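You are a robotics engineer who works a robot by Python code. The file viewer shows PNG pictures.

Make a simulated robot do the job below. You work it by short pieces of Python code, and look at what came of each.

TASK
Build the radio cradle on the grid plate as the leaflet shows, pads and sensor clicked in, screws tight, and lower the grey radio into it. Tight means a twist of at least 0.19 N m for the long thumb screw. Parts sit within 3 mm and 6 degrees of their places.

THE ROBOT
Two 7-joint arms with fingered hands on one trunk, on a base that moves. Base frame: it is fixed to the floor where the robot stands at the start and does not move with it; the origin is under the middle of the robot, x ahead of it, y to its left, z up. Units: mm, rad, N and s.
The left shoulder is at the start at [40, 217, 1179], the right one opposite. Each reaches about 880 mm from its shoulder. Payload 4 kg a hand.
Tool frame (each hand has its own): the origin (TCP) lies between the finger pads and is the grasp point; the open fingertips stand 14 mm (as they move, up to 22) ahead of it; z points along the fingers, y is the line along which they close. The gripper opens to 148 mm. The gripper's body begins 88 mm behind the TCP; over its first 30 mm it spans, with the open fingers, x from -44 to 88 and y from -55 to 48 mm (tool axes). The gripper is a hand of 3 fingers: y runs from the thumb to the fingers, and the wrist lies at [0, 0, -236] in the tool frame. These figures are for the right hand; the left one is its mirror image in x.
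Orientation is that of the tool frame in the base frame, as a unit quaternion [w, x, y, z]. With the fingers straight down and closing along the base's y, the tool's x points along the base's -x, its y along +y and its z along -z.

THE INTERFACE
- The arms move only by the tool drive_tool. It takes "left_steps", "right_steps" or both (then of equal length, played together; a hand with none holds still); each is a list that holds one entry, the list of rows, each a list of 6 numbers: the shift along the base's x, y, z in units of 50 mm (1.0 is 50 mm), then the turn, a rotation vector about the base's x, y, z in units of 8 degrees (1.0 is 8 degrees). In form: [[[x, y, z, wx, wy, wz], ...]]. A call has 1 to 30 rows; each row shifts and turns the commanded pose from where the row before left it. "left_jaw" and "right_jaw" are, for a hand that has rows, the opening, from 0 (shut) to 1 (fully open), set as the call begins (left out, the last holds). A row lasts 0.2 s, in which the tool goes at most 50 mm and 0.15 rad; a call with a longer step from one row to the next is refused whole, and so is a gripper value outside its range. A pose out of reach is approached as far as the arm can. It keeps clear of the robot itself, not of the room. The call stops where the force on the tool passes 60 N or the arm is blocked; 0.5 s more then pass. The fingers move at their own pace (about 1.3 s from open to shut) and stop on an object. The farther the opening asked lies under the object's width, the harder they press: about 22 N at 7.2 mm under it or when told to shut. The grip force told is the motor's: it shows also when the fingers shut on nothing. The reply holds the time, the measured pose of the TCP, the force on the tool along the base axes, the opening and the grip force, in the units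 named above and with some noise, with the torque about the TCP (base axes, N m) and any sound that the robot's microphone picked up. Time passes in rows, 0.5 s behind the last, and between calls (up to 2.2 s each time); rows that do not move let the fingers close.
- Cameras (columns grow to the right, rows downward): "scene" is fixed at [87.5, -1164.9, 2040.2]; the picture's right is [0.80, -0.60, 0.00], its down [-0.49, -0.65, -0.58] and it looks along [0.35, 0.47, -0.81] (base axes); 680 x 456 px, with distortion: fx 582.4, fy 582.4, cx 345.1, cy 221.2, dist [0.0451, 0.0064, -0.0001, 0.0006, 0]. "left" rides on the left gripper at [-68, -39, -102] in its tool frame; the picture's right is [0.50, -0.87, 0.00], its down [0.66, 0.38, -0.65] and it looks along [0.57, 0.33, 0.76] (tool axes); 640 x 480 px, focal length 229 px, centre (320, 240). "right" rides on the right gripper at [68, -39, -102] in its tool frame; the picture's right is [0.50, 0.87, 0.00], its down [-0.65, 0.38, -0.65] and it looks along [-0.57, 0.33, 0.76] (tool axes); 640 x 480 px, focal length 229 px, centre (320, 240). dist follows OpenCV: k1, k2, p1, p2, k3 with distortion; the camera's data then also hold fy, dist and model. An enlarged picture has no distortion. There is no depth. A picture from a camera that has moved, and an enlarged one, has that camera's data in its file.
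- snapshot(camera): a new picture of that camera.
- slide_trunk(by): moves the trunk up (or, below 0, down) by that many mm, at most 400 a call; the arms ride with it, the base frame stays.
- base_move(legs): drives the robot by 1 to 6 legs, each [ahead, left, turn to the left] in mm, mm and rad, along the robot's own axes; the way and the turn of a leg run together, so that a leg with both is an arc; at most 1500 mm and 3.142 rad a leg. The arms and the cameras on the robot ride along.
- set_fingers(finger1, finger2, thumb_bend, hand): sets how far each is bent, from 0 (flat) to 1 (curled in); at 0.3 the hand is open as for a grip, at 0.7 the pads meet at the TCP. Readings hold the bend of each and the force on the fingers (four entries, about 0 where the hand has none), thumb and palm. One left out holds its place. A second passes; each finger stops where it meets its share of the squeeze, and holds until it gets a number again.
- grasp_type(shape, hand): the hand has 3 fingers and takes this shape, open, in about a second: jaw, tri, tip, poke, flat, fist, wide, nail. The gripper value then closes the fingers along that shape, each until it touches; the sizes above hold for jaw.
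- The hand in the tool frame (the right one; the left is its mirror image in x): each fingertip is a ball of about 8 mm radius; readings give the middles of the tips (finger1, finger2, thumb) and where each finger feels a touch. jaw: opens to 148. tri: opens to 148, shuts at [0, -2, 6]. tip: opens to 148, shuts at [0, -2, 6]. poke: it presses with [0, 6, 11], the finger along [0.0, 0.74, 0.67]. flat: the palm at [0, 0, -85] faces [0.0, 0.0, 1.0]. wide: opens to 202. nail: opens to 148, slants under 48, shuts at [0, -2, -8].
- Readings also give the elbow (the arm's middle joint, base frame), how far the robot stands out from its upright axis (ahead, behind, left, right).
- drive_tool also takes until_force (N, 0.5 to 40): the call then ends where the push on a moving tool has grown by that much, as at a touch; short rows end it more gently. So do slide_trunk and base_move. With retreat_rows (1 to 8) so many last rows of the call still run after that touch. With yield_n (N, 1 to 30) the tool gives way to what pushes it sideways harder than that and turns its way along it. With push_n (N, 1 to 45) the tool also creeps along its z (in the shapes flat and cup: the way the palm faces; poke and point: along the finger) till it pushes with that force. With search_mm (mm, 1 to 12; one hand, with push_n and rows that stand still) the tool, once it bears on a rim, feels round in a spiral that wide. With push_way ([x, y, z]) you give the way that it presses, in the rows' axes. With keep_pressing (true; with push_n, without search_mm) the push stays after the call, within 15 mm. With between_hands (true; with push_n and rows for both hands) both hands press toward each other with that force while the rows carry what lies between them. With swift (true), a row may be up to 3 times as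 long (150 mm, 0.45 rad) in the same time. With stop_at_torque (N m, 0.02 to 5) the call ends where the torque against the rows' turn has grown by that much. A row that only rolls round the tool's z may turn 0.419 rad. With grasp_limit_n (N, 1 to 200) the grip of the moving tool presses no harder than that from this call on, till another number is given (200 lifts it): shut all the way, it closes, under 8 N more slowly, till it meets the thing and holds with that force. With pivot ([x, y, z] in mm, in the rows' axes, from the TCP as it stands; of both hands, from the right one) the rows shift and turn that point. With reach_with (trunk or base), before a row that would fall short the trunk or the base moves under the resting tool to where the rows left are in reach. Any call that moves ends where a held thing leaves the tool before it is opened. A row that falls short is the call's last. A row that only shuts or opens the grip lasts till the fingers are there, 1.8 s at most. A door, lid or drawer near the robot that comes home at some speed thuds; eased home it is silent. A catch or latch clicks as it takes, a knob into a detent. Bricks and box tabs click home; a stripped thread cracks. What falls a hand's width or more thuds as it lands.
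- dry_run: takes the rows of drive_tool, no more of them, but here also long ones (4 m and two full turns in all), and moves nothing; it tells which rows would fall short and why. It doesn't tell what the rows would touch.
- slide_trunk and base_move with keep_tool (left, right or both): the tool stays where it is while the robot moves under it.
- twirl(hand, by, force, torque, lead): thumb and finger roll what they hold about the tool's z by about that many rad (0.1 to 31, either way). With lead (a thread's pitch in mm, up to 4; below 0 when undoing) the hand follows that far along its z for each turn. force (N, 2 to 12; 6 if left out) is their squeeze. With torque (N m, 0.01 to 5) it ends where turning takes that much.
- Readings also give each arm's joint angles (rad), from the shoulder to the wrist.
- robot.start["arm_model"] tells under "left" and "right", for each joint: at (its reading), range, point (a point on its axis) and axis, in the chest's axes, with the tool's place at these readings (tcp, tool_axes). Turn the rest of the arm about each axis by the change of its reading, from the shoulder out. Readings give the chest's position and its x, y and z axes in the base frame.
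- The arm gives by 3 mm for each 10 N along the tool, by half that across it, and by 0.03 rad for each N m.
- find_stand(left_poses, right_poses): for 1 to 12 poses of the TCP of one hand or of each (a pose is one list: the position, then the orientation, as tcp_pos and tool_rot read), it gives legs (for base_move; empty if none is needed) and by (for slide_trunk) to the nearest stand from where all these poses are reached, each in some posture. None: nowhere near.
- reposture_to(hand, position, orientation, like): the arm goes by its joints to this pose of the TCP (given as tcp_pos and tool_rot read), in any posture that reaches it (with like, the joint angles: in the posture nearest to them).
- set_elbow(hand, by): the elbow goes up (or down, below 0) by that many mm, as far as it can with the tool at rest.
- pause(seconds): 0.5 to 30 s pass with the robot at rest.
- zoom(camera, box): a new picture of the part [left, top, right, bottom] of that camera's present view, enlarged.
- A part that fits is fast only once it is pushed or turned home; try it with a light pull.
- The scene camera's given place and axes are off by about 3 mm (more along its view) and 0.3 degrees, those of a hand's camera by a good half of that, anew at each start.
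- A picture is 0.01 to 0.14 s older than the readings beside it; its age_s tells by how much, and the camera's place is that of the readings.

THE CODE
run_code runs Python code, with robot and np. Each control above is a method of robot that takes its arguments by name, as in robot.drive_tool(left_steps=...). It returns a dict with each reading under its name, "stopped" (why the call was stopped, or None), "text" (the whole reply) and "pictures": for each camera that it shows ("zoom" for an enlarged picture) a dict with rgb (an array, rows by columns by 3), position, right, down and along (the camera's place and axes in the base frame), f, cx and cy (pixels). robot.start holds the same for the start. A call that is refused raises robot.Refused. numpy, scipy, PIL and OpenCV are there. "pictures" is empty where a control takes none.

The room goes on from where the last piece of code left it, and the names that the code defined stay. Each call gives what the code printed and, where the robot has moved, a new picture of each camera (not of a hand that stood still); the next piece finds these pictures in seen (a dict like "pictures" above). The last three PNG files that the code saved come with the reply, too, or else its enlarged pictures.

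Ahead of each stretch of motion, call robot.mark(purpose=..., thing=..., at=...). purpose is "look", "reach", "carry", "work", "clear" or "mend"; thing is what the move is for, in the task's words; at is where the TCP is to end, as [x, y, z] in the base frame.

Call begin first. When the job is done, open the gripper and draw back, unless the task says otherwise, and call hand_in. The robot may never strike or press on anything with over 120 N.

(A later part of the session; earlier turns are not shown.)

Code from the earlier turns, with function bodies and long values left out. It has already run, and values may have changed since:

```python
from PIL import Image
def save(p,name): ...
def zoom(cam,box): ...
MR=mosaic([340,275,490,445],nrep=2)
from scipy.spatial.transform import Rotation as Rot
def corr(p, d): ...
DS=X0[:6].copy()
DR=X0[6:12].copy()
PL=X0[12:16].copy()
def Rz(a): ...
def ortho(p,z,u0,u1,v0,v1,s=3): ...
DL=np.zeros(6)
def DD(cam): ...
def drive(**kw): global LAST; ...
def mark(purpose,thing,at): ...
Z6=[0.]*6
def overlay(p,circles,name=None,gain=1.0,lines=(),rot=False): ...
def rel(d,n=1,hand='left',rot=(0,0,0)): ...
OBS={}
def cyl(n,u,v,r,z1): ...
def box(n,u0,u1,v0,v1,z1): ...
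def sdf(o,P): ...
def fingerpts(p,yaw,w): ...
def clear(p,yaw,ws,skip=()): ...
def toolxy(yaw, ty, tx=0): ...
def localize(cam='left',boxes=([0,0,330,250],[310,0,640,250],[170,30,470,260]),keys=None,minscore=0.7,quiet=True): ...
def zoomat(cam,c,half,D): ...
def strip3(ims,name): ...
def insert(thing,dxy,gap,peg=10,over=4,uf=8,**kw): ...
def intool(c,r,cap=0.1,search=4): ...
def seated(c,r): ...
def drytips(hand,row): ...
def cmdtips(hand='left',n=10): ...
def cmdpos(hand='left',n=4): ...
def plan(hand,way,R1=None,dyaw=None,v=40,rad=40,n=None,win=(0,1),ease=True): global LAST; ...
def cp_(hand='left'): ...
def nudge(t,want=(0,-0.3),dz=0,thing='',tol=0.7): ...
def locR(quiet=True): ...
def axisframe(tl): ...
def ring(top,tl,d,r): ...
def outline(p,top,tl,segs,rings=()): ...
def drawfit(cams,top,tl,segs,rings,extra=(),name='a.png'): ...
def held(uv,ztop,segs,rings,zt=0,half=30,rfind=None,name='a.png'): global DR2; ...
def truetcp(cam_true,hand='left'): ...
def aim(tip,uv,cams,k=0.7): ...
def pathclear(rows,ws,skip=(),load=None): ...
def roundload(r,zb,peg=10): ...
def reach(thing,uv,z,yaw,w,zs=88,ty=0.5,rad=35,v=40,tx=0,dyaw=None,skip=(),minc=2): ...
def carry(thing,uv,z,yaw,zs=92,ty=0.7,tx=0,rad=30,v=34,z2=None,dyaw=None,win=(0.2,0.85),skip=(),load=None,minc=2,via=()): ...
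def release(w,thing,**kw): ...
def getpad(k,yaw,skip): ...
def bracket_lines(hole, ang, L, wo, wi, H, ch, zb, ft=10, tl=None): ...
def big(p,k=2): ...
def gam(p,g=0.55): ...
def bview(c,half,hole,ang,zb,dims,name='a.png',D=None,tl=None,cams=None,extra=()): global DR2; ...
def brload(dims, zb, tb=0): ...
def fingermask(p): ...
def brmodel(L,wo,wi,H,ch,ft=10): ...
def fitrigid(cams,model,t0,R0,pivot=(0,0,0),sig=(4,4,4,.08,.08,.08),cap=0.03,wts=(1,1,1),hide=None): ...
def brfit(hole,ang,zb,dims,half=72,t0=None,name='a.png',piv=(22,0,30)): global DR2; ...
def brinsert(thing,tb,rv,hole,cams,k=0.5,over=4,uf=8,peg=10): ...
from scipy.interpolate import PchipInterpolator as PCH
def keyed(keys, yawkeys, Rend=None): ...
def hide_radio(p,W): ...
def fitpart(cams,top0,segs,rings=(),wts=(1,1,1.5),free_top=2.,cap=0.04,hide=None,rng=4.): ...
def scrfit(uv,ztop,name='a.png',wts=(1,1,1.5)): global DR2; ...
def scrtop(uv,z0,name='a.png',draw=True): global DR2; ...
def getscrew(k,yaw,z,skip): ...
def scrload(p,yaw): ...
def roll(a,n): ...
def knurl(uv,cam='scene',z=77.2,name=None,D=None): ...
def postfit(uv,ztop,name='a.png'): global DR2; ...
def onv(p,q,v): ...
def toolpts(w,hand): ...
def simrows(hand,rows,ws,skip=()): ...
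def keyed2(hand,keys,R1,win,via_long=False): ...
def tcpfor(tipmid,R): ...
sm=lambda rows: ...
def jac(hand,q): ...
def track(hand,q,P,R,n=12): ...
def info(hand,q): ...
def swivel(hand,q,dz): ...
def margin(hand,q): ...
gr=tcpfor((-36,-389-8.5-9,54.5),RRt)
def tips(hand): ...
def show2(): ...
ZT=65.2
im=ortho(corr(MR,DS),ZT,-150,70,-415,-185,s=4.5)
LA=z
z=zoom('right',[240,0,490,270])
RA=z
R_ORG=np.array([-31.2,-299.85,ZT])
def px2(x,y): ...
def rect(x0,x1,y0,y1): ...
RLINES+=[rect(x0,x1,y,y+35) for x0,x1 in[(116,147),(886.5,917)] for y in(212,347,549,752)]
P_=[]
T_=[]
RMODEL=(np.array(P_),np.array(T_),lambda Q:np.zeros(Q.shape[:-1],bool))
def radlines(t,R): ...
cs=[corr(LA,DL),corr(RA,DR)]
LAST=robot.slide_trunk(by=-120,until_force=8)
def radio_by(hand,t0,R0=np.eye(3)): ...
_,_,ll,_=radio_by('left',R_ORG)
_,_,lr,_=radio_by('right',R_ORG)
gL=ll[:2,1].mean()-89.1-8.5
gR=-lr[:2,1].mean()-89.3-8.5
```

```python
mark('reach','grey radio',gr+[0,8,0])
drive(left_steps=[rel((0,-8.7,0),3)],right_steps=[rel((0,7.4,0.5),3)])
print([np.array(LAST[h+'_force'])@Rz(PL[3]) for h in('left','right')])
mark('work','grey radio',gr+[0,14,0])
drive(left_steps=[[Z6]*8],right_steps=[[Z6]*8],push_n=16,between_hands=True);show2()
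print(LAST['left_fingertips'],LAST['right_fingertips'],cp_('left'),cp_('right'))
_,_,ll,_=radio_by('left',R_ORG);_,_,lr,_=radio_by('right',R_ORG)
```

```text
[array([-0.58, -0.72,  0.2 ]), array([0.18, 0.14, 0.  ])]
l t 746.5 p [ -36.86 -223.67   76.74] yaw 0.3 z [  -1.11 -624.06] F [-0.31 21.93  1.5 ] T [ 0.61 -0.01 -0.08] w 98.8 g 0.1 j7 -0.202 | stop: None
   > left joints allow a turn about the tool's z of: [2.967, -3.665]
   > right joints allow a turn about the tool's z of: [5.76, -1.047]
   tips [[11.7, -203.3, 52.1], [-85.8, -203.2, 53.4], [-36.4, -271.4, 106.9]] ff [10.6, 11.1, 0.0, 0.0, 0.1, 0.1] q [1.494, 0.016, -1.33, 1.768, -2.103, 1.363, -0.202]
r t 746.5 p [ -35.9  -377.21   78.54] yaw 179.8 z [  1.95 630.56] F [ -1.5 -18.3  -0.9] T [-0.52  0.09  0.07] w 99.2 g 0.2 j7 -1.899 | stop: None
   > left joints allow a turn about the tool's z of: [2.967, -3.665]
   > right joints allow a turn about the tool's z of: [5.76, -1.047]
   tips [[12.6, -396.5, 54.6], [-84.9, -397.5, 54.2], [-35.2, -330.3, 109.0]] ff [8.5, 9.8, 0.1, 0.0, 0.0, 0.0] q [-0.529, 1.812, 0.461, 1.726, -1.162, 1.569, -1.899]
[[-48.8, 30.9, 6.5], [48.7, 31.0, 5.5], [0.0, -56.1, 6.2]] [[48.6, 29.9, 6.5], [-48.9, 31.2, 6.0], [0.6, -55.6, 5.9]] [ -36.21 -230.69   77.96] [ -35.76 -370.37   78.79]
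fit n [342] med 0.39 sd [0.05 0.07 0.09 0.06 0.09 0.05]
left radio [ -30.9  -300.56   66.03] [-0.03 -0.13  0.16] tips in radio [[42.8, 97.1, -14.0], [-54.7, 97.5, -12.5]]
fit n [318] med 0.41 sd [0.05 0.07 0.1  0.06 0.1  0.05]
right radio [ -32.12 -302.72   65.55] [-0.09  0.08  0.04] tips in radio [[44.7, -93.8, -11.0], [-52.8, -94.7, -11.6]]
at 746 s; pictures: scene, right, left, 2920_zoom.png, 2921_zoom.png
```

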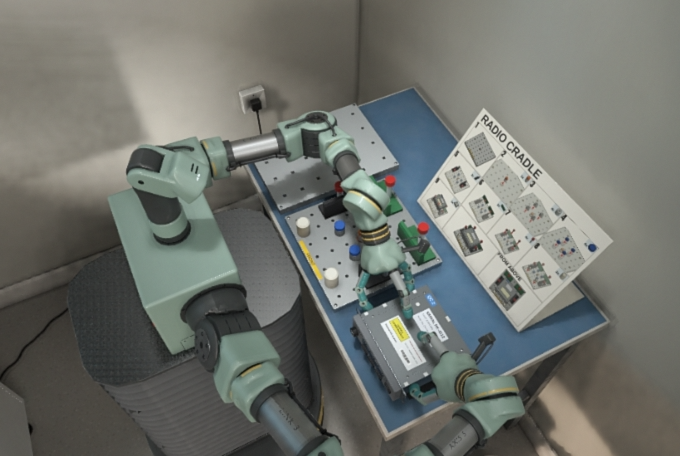

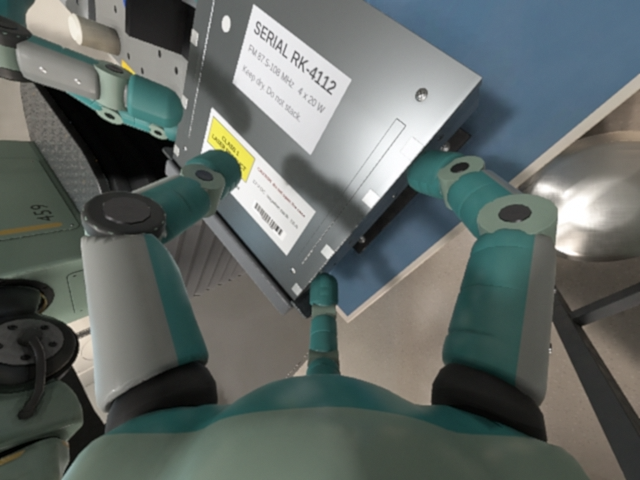

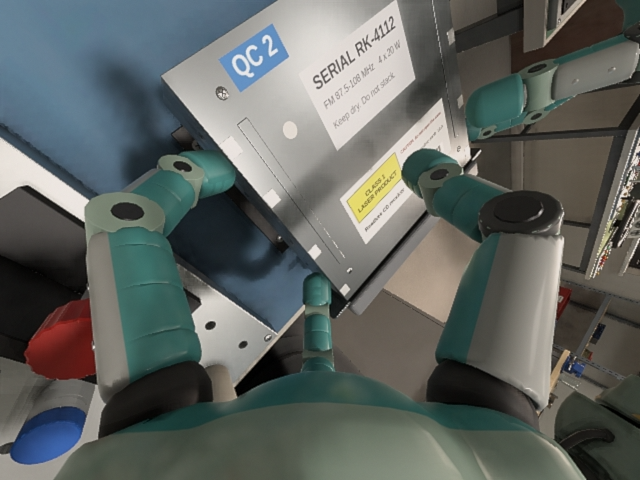

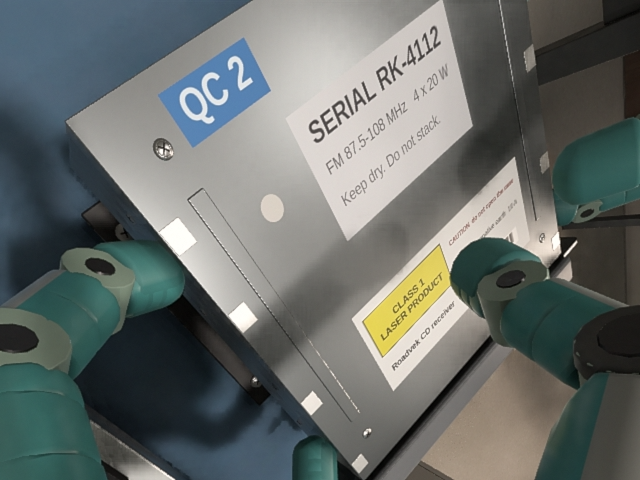

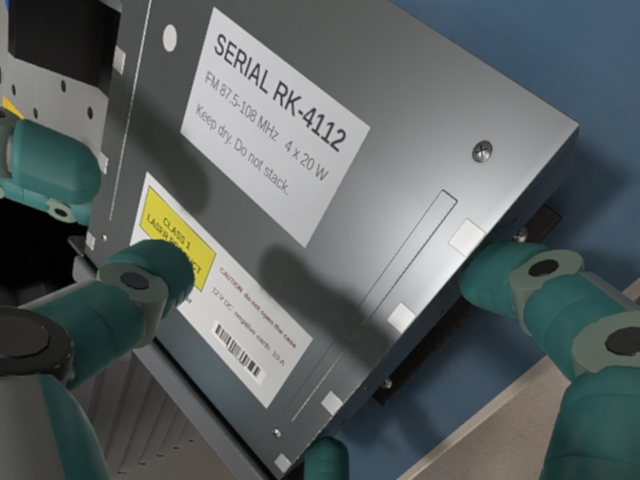

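```python
mark('carry','grey radio',gr+[0,14,12])
rows=[Z6]*2+rel((0,0,12),4)+[Z6]*3
drive(left_steps=[rows],right_steps=[rows],push_n=26,between_hands=True);show2()
print(LAST['left_fingertips'],LAST['right_fingertips'],cp_('left'),cp_('right'))
tl1,Rl1,ll,_=radio_by('left',R_ORG+[0,0,6]);_,_,lr,_=radio_by('right',R_ORG+[0,0,6])
```

```text
l t 748.9 p [ -35.18 -224.47   84.34] yaw 0.5 z [  -0.49 -617.75] F [ 1.26 29.15 -6.  ] T [ 0.75 -0.06 -0.12] w 98.4 g 0.1 j7 -0.204 | stop: None
   > left joints allow a turn about the tool's z of: [2.967, -3.665]
   > right joints allow a turn about the tool's z of: [5.76, -1.047]
   tips [[13.1, -204.4, 61.6], [-84.9, -205.8, 62.0], [-34.5, -272.4, 114.1]] ff [13.6, 15.4, 0.0, 0.0, 0.0, 0.1] q [1.515, 0.014, -1.321, 1.763, -2.086, 1.381, -0.204]
r t 748.9 p [ -33.38 -379.17   87.74] yaw -180.0 z [  1.39 622.31] F [ -0.88 -27.96  -5.5 ] T [-0.72 -0.02  0.23] w 98.1 g 0.1 j7 -1.894 | stop: None
   > left joints allow a turn about the tool's z of: [2.967, -3.665]
   > right joints allow a turn about the tool's z of: [5.76, -1.047]
   tips [[16.6, -398.4, 64.9], [-82.1, -398.9, 63.8], [-32.9, -332.0, 117.7]] ff [12.0, 16.9, 0.0, 0.0, 0.0, 0.0] q [-0.504, 1.822, 0.461, 1.724, -1.173, 1.59, -1.894]
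[[-48.7, 29.2, 5.5], [49.3, 29.1, 6.1], [0.0, -56.1, 6.2]] [[49.9, 29.4, 6.0], [-48.8, 30.2, 6.4], [0.6, -55.6, 5.9]] [ -36.19 -233.06   90.  ] [ -35.79 -367.96   90.79]
fit n [245] med 0.4 sd [0.07 0.08 0.12 0.08 0.15 0.08]
left radio [ -30.3  -301.59   69.51] [-0.88  3.76  0.8 ] tips in radio [[45.2, 96.6, -3.5], [-52.7, 96.6, -9.6]]
fit n [322] med 0.35 sd [0.05 0.07 0.1  0.06 0.09 0.05]
right radio [ -28.78 -302.97   74.39] [-0.12  0.6   0.55] tips in radio [[44.5, -95.9, -9.3], [-54.1, -95.4, -11.3]]
at 749 s; pictures: scene, right, left, 2948_zoom.png, 2949_zoom.png
```

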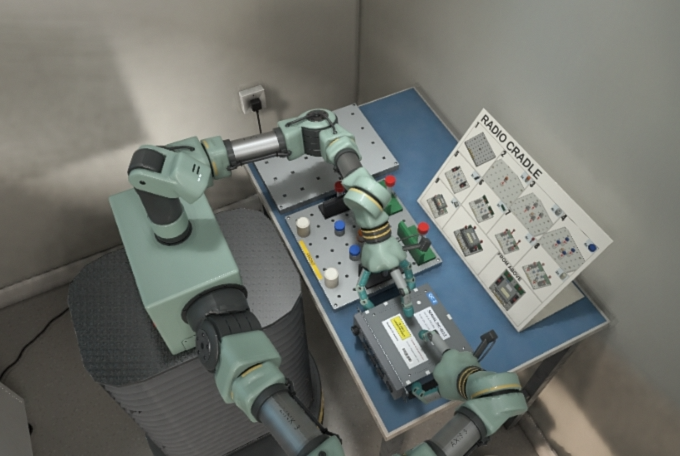

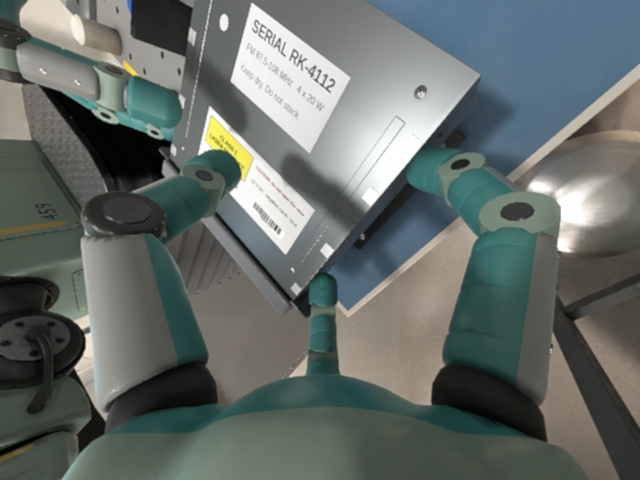

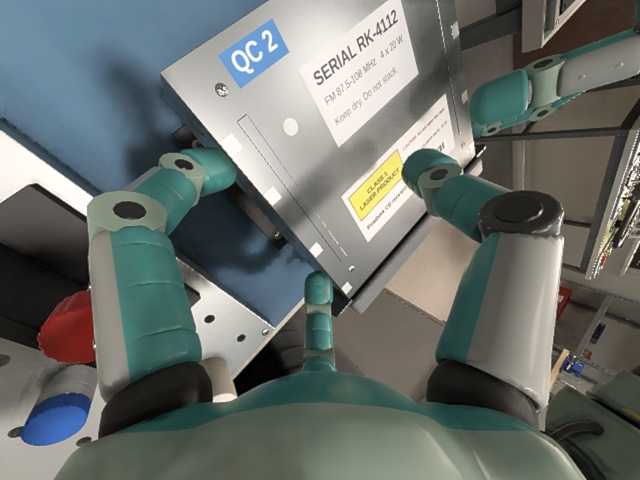

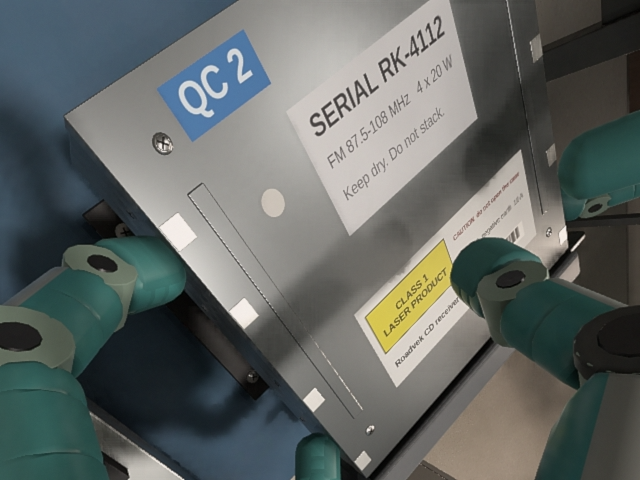

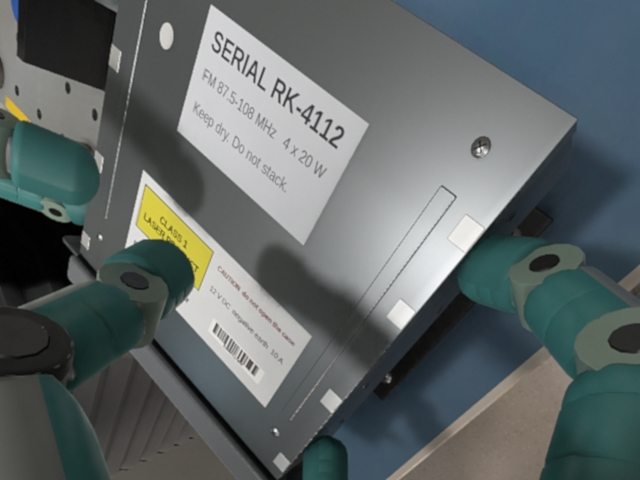

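```python
tl1,Rl1,ll,pl1=radio_by('left',np.array([-29.5,-301.5,74]),Rz(0.008));tr1,Rr1,lr,pr1=radio_by('right',np.array([-28.8,-303,74.4]),Rz(0.008))
zs_=zoomat('scene',(-30,-300,70),125,DS);ts,Rs=fitrigid([zs_],RMODEL,np.array([-29.5,-301,74]),Rz(0.008),cap=.05,sig=(4,4,.5,.01,.01,.05));print(ts,np.degrees(Rot.from_matrix(Rs).as_rotvec()))
strip3([overlay(pl1,[],lines=radlines(tl1,Rl1)),overlay(pr1,[],lines=radlines(tr1,Rr1)),overlay(zs_,[],lines=radlines(ts,Rs))],'a.png')
def path_rel(keys):
    n=keys[-1][0];K=[(-1,np.zeros(3)),(0,np.zeros(3))]+[(t,np.array(q,float)) for t,q in keys]+[(n+1,np.array(keys[-1][1],float))]
    Ps=PCH([k[0] for k in K],np.array([k[1] for k in K]))(np.arange(n+1));dP=np.diff(Ps,axis=0)@Rz(PL[3]).T
    return np.c_[dP/50,np.zeros((n,3))].tolist(),Ps
t0=np.array([-29.6,-301,74.]);dd=np.array([0,0,119.])-t0;print(dd)
rows,Ps=path_rel([(4,(0,2,42)),(7,(2,16,72)),(10,(8,65,76)),(20,(dd[0]-2,dd[1]-18,76)),(23,(dd[0],dd[1]-1,70)),(27,dd)])
print(np.linalg.norm(np.array(rows)[:,:3],axis=1).max()*50)
G=np.array([(a,b,-49.6) for a in np.linspace(-103,84,12) for b in np.linspace(-92,92,25)]+[(-82,s*107,-49.6) for s in(-1,1)])
best=(99,)
for i in range(len(Ps)-1):
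    for f in (0,.33,.66):
        W=t0+Ps[i]*(1-f)+Ps[i+1]*f+G
        for n,o in OBS.items():
            if n not in('radio','earL','earR'): best=min(best,(round(sdf(o,W).min(),1),n,i))
print(best,simrows('left',rows,lambda i:[98],('radio','earL','earR'))[0],simrows('right',rows,lambda i:[98],('radio','earL','earR'))[0])
print(robot.dry_run(left_steps=[rows+rel((0,0,-40),2)],right_steps=[rows+rel((0,0,-40),2)])['text'])
```

```text
fit n [340] med 0.37 sd [0.05 0.07 0.09 0.06 0.09 0.05]
left radio [ -27.38 -300.25   75.24] [-0.14  0.41  0.49] tips in radio [[41.4, 95.5, -13.1], [-56.6, 94.9, -13.5]]
fit n [319] med 0.23 sd [0.05 0.07 0.1  0.06 0.09 0.05]
right radio [ -28.78 -302.97   74.39] [-0.13  0.58  0.55] tips in radio [[44.6, -95.8, -9.3], [-54.1, -95.4, -11.3]]
fit n [270] med 0.22 sd [0.16 0.18 0.48 0.16 0.16 0.06]
[ -29.23 -300.84   74.07] [-0.44  0.34  0.4 ]
[ 29.6 301.   45. ]
26.54128302533004
(np.float64(12.5), 'BLw', 26) [(45.5, 'T3', 26), (46.4, 'BLw', 26), (48.8, 'T1', 0), (65.6, 'T2', 26), (67.4, 'GLw', 26)] [(47.5, 'BRw', 26), (47.5, 'T1', 26), (65.4, 'T0', 26), (68.0, 'GRw', 26), (74.8, 'P0', 26)]
every row is in reach
left fingertips at the last pose, as now bent (base frame): [[661.0, -472.0, 911.0], [564.0, -454.0, 911.0], [601.0, -527.0, 966.0]]
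right fingertips at the last pose, as now bent (base frame): [[630.0, -641.0, 912.0], [533.0, -623.0, 912.0], [593.0, -567.0, 967.0]]
at 749 s; pictures: scene, a.png
```

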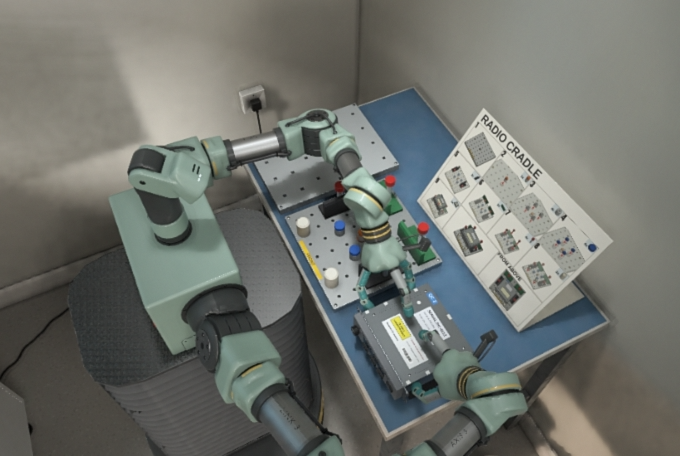

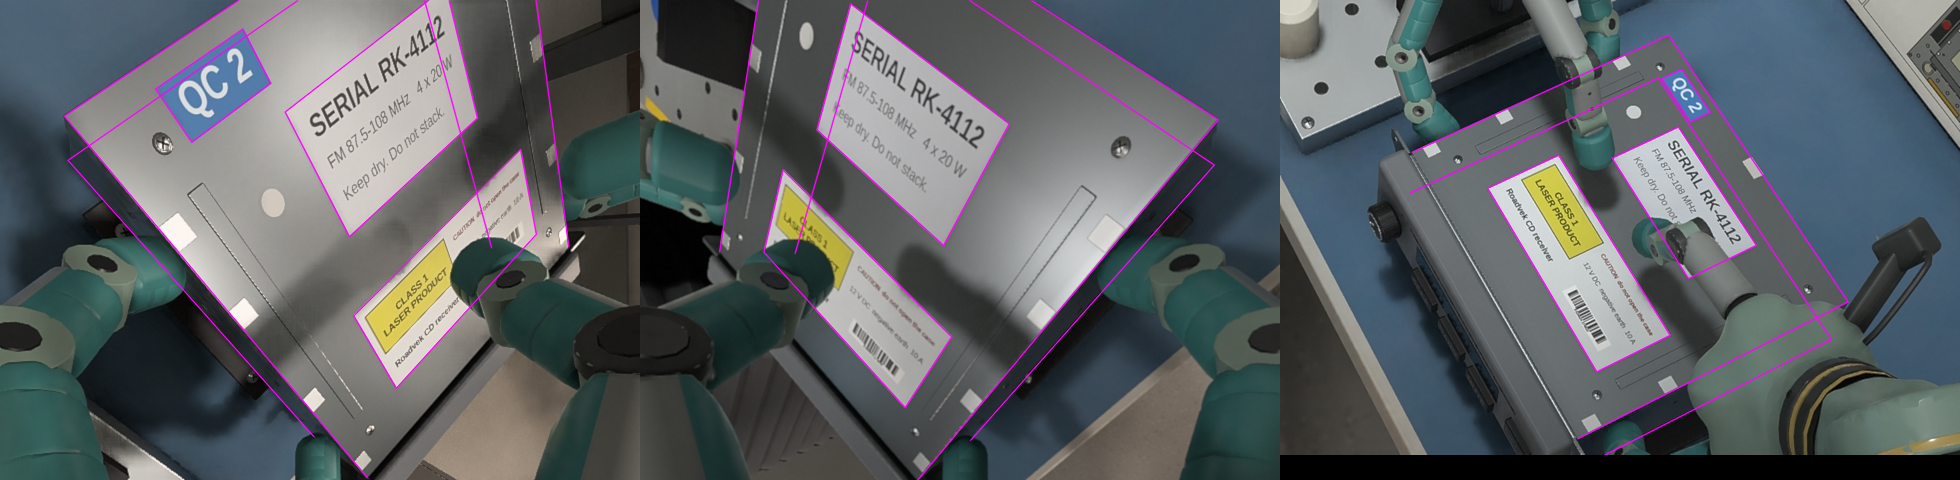

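```python
mark('carry','grey radio',cp_('right')+dd)
drive(left_steps=[rows],right_steps=[rows],push_n=27,between_hands=True);show2()
print(cp_('left'),cp_('right'),LAST['trunk travel left (down, up)'])
def guess(hand,loc):
    return tips(hand)[:2].mean(0)-loc[:2].mean(0)
LL,LR=ll.copy(),lr.copy()
tl2,Rl2,ll,pl2=radio_by('left',guess('left',LL),Rz(0.008));tr2,Rr2,lr,pr2=radio_by('right',guess('right',LR),Rz(0.008))
zs_=zoomat('scene',(0,0,90),160,DS)
strip3([overlay(pl2,[],lines=radlines(tl2,Rl2)),overlay(pr2,[],lines=radlines(tr2,Rr2)),overlay(zs_,[],lines=radlines((tl2+tr2)/2,Rl2))],'a.png')
```

```text
l t 755.0 p [ -4.95  48.42 136.74] yaw 0.6 z [   2.49 -658.65] F [-0.47 32.38  0.2 ] T [-0.8  -0.01 -0.05] w 99.5 g 0.0 j7 -0.66 | stop: None
   > left joints allow a turn about the tool's z of: [2.269, -3.665]
   > right joints allow a turn about the tool's z of: [4.014, -2.269]
   tips [[42.8, 65.0, 113.8], [-53.4, 63.9, 115.2], [-4.8, 9.2, 165.5]] ff [0.0, 0.0, 0.1, 0.1, 0.1, 0.1] q [1.485, 0.735, -1.101, 2.053, -1.705, 1.499, -0.66]
r t 755.0 p [ -5.9  -45.42 136.14] yaw 179.8 z [ -0.44 656.6 ] F [  0.1  -32.05   0.3 ] T [0.79 0.02 0.03] w 99.4 g 0.1 j7 -1.1 | stop: None
   > left joints allow a turn about the tool's z of: [2.269, -3.665]
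   > right joints allow a turn about the tool's z of: [4.014, -2.269]
   tips [[41.6, -62.0, 113.5], [-55.0, -62.3, 113.9], [-6.2, -6.7, 165.4]] ff [0.0, 0.1, 0.0, 0.1, 0.1, 0.1] q [-0.782, 2.508, 0.815, 2.053, -0.632, 0.661, -1.1]
[ -6.58  37.99 134.87] [ -6.35 -37.34 135.29] [-225.0, 281.0]
fit n [159] med 0.43 sd [0.11 0.16 0.19 0.13 0.23 0.13]
left radio [  1.53 -31.64 127.39] [ 1.61  2.46 -1.53] tips in radio [[39.3, 97.3, -14.6], [-56.9, 93.6, -17.3]]
fit n [147] med 0.52 sd [0.08 0.15 0.18 0.13 0.3  0.13]
right radio [  1.07  35.8  120.77] [-0.93  3.52  0.28] tips in radio [[40.5, -97.9, -6.4], [-56.0, -97.6, -11.9]]
at 755 s; pictures: scene, right, left, a.png
```

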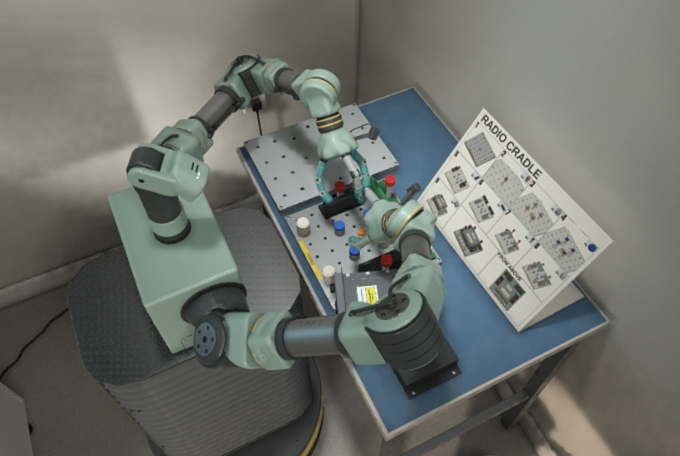

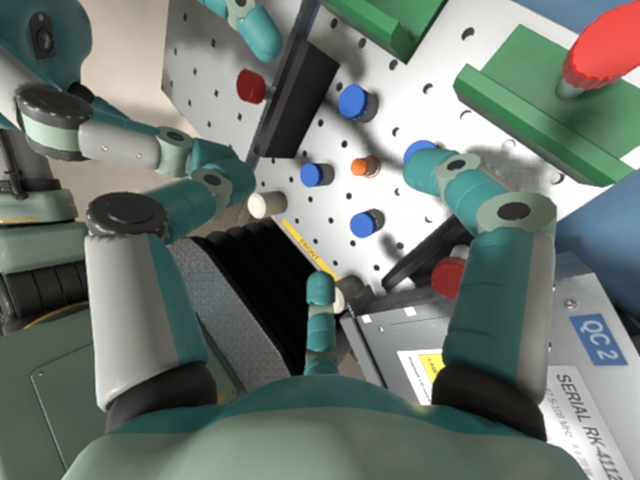

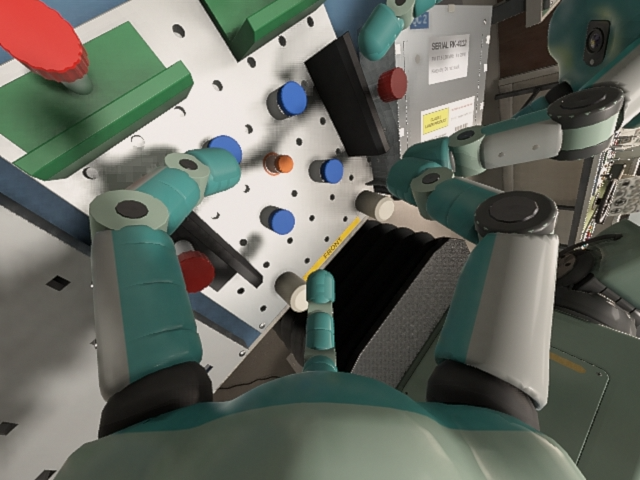

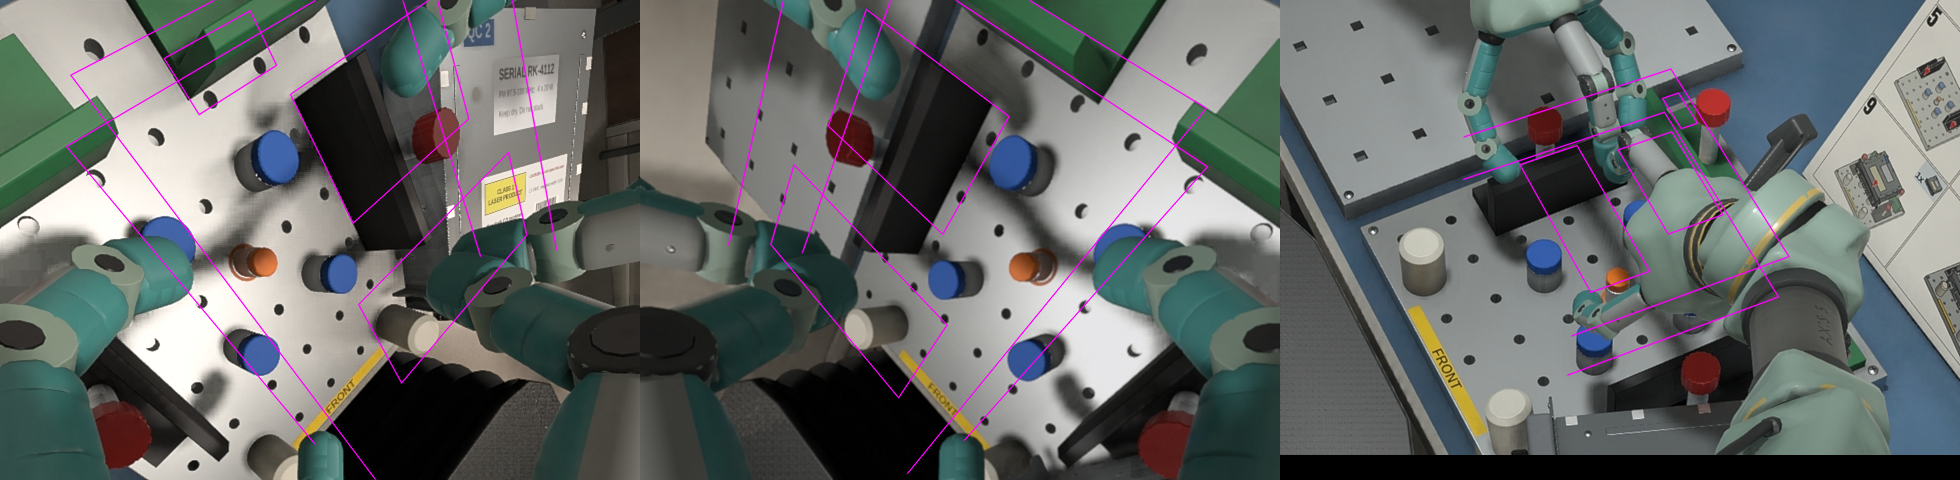

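```python
print(LAST['text'])
mark('mend','grey radio',cp_('right')+[0,-22,0])
drive(left_steps=[rel((0,22,0),2)],right_steps=[rel((0,-22,0),2)]);show2()
save(zoom('scene',[300,235,480,410]),'a.png')
save(zoom('right',[310,220,640,480]),'b.png')
save(zoom('left',[330,0,530,230]),'c.png')
```

```text
clock: 755.0
left_tcp_pos: [607.1, -500.1, 976.7]
left_tool_rot: [-0.034, 0.082, 0.932, -0.35]
left_force: [5.6, 31.9, 0.2]
left_torque: [-0.79, 0.14, -0.05]
left_width: 99.5
left_gripper_force: 0.0
left_shape: tip
left_bend: [0.45, 0.44, 0.46]
left_finger forces: [0.0, 0.0, 0.1, 0.1, 0.1, 0.1]
left_fingertips: [[-48.1, 27.0, 6.5], [48.2, 26.4, 5.9], [0.4, -48.4, 4.2]]
left_touch: [-, -, [2.5, -51.5, 13.2]]
left_joint angles: [1.485, 0.735, -1.101, 2.053, -1.705, 1.499, -0.66]
left_elbow: [584.8, -91.7, 1045.1]
right_tcp_pos: [588.6, -592.1, 976.1]
right_tool_rot: [-0.349, 0.932, -0.09, 0.032]
right_force: [-5.9, -31.5, 0.3]
right_torque: [0.78, -0.13, 0.03]
right_width: 99.4
right_gripper_force: 0.1
right_shape: tip
right_bend: [0.44, 0.44, 0.46]
right_finger forces: [0.0, 0.1, 0.0, 0.1, 0.1, 0.1]
right_fingertips: [[47.6, 27.2, 6.2], [-49.0, 27.5, 5.7], [-0.5, -48.4, 3.3]]
right_touch: [-, -, [-1.9, -51.1, 12.6]]
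right_joint angles: [-0.782, 2.508, 0.815, 2.053, -0.632, 0.661, -1.1]
right_elbow: [371.7, -925.9, 1261.8]
left joints allow a turn about the tool's z of: [2.269, -3.665]
right joints allow a turn about the tool's z of: [4.014, -2.269]
trunk travel left (down, up): [-225.0, 281.0]
robot x, y, heading: [180.9, -464.7, -0.19]
stands out: [519.0, 276.0, 517.0, 493.0]
chest position: [185.5, -466.0, 1057.0]
chest axes: [[0.9827, -0.1854, -0.0042], [0.1854, 0.9827, -0.0001], [0.0042, -0.0007, 1.0]]
l t 756.0 p [ -5.61  64.17 137.84] yaw 0.3 z [   3.2 -667.8] F [-0.38 12.14  4.9 ] T [-1.04 -0.   -0.02] w 103.7 g 0.0 j7 -0.709 | stop: None
   > left joints allow a turn about the tool's z of: [2.269, -4.363]
   > right joints allow a turn about the tool's z of: [4.363, -2.094]
   tips [[42.4, 80.2, 114.9], [-53.9, 79.6, 115.9], [-5.6, 1.4, 192.9]] ff [0.1, 0.0, 0.1, 0.0, 0.0, 0.0] q [1.475, 0.78, -1.087, 2.054, -1.676, 1.501, -0.709]
r t 756.0 p [ -6.02 -61.83 132.74] yaw 179.9 z [ -4.34 657.74] F [  0.58 -12.11  -5.  ] T [ 0.43  0.04 -0.05] w 102.3 g 0.0 j7 -1.133 | stop: None
   > left joints allow a turn about the tool's z of: [2.269, -4.363]
   > right joints allow a turn about the tool's z of: [4.363, -2.094]
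   tips [[42.9, -79.1, 109.2], [-55.2, -78.7, 110.7], [-5.2, -4.2, 177.7]] ff [0.0, 0.1, 0.1, 0.1, 0.1, 0.0] q [-0.775, 2.466, 0.796, 2.059, -0.648, 0.693, -1.133]
at 757 s; pictures: scene, right, left, a.png, b.png, c.png
```

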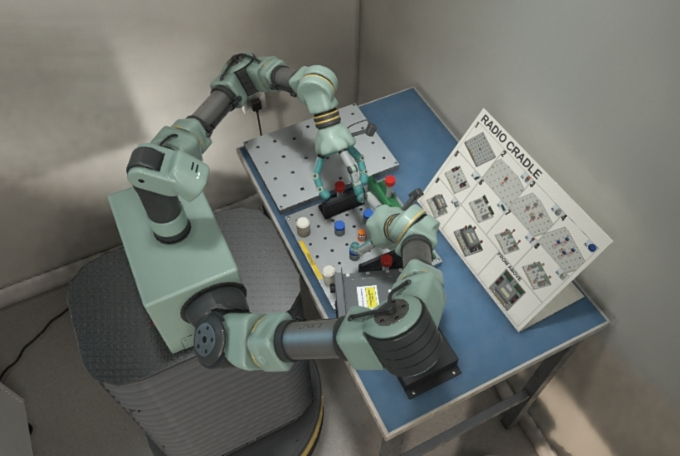

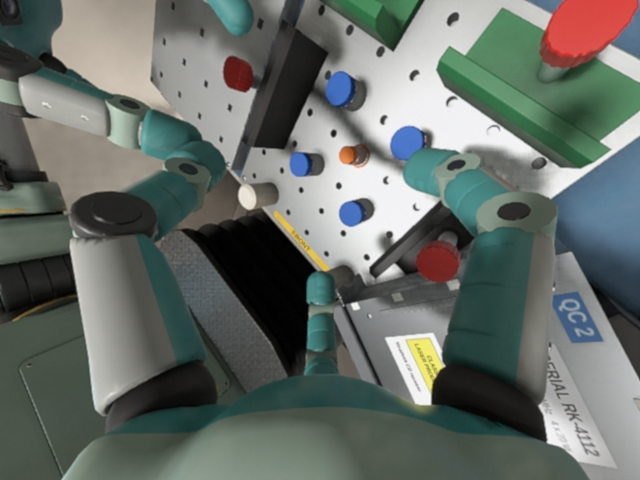

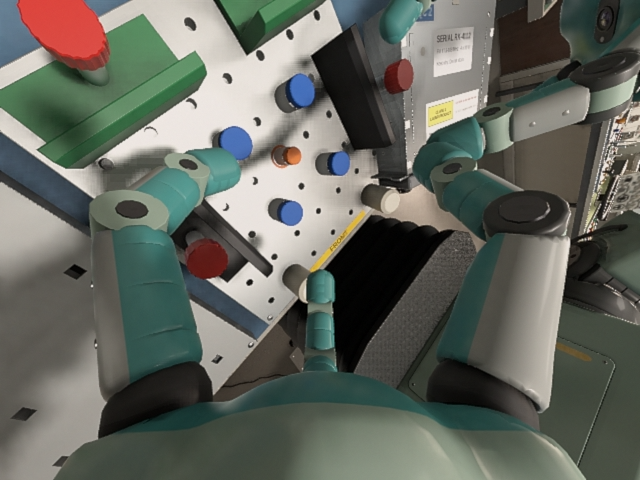

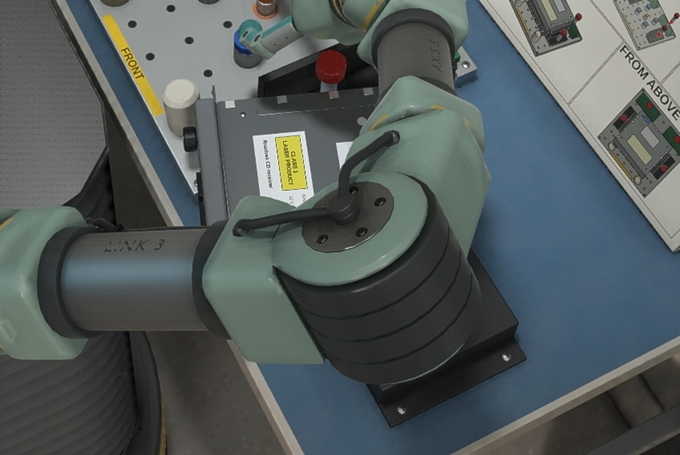

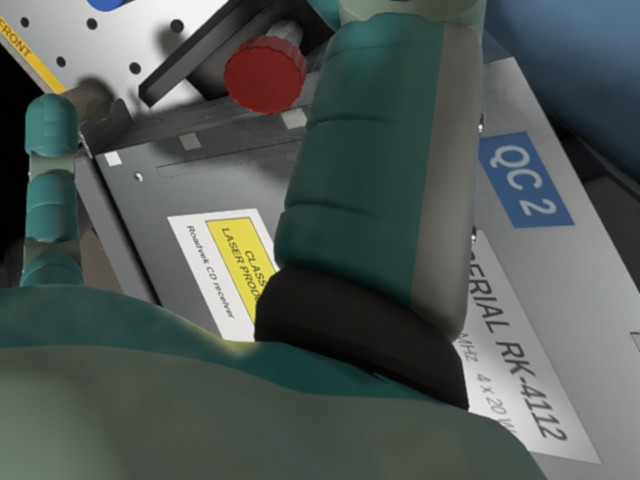

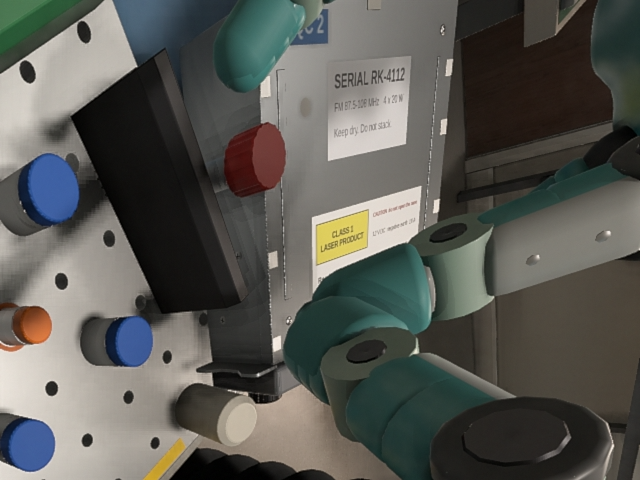

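```python
mark('mend','grey radio',cp_('right')+[0,-45,15])
drive(left_steps=[rel((0,30,15),3)+[Z6]*2],right_steps=[rel((0,-45,15),3)+[Z6]*2]);show2()
print(LAST['left_fingertips'],LAST['right_fingertips'],LAST['left_bend'],LAST['right_bend'])
```

```text
l t 757.9 p [ -6.54  89.85 149.34] yaw 0.1 z [  -0.21 -646.81] F [-0.31  0.04  0.3 ] T [-0.01 -0.04 -0.04] w 94.9 g 0.1 j7 -0.784 | stop: None
   > left joints allow a turn about the tool's z of: [2.094, -3.84]
   > right joints allow a turn about the tool's z of: [4.538, -2.094]
   tips [[41.5, 106.3, 126.8], [-54.8, 106.1, 127.9], [-6.7, 43.7, 179.7]] ff [0.0, 0.0, 0.0, 0.0, 0.1, 0.0] q [1.513, 0.829, -1.086, 2.033, -1.639, 1.566, -0.784]
r t 757.9 p [  -6.13 -104.51  150.44] yaw -179.9 z [ -2.67 645.06] F [0.37 0.17 0.4 ] T [-0.02  0.04 -0.02] w 96.6 g 0.1 j7 -1.229 | stop: None
   > left joints allow a turn about the tool's z of: [2.094, -3.84]
   > right joints allow a turn about the tool's z of: [4.538, -2.094]
   tips [[42.9, -122.0, 127.4], [-55.2, -121.9, 128.5], [-6.2, -58.8, 181.7]] ff [0.1, 0.0, 0.0, 0.0, 0.0, 0.1] q [-0.709, 2.372, 0.763, 2.026, -0.689, 0.853, -1.229]
[[-48.1, 27.0, 6.5], [48.2, 26.4, 5.9], [0.3, -54.8, 6.7]] [[49.1, 28.2, 6.2], [-49.0, 27.5, 5.7], [-0.1, -55.1, 5.6]] [0.45, 0.44, 0.45] [0.44, 0.44, 0.44]
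at 758 s; pictures: scene, right, left
```

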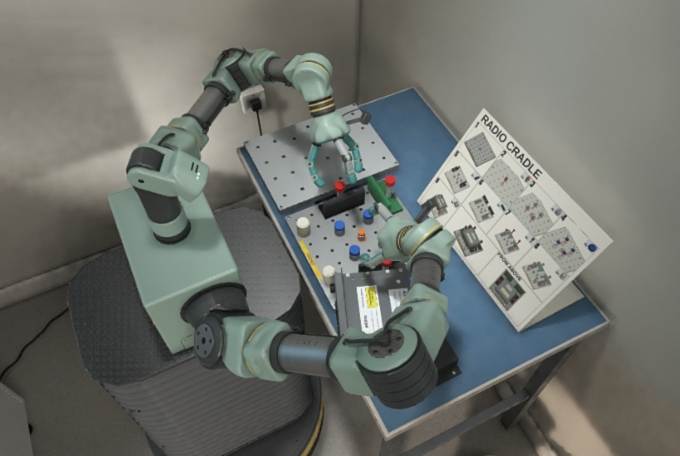

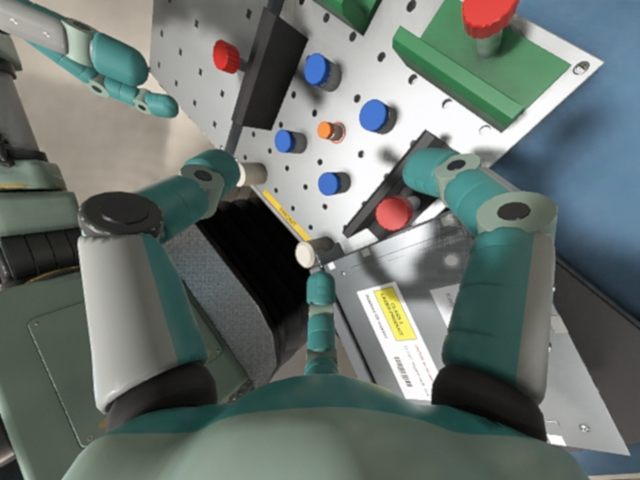

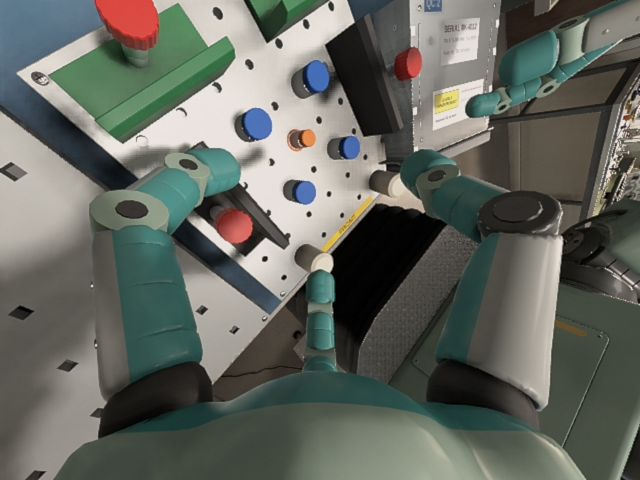

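```python
DLn=localize('left',boxes=([0,0,330,260],[220,30,460,280]),quiet=False);DRn=localize('right',boxes=([240,20,480,260],[380,0,620,200]),quiet=False)
Sz=corr(zoom('scene',[308,245,428,345]),DS);Lz=corr(zoom('left',[345,0,525,205]),DLn);Rz_=corr(zoom('right',[290,170,640,470]),DRn)
save(gam(big(Sz),.8),'a.png');save(gam(big(Lz),.8),'b.png');save(gam(big(Rz_),.8),'c.png')
```

```text
loc 41 [-0.22  1.04  0.45 -2.34 -0.63 -1.6 ] 0.17852921335261196
loc 31 [-0.94 -0.57  0.43  1.23  1.09  0.44] 0.27228870958907103
at 758 s; pictures: a.png, b.png, c.png
```

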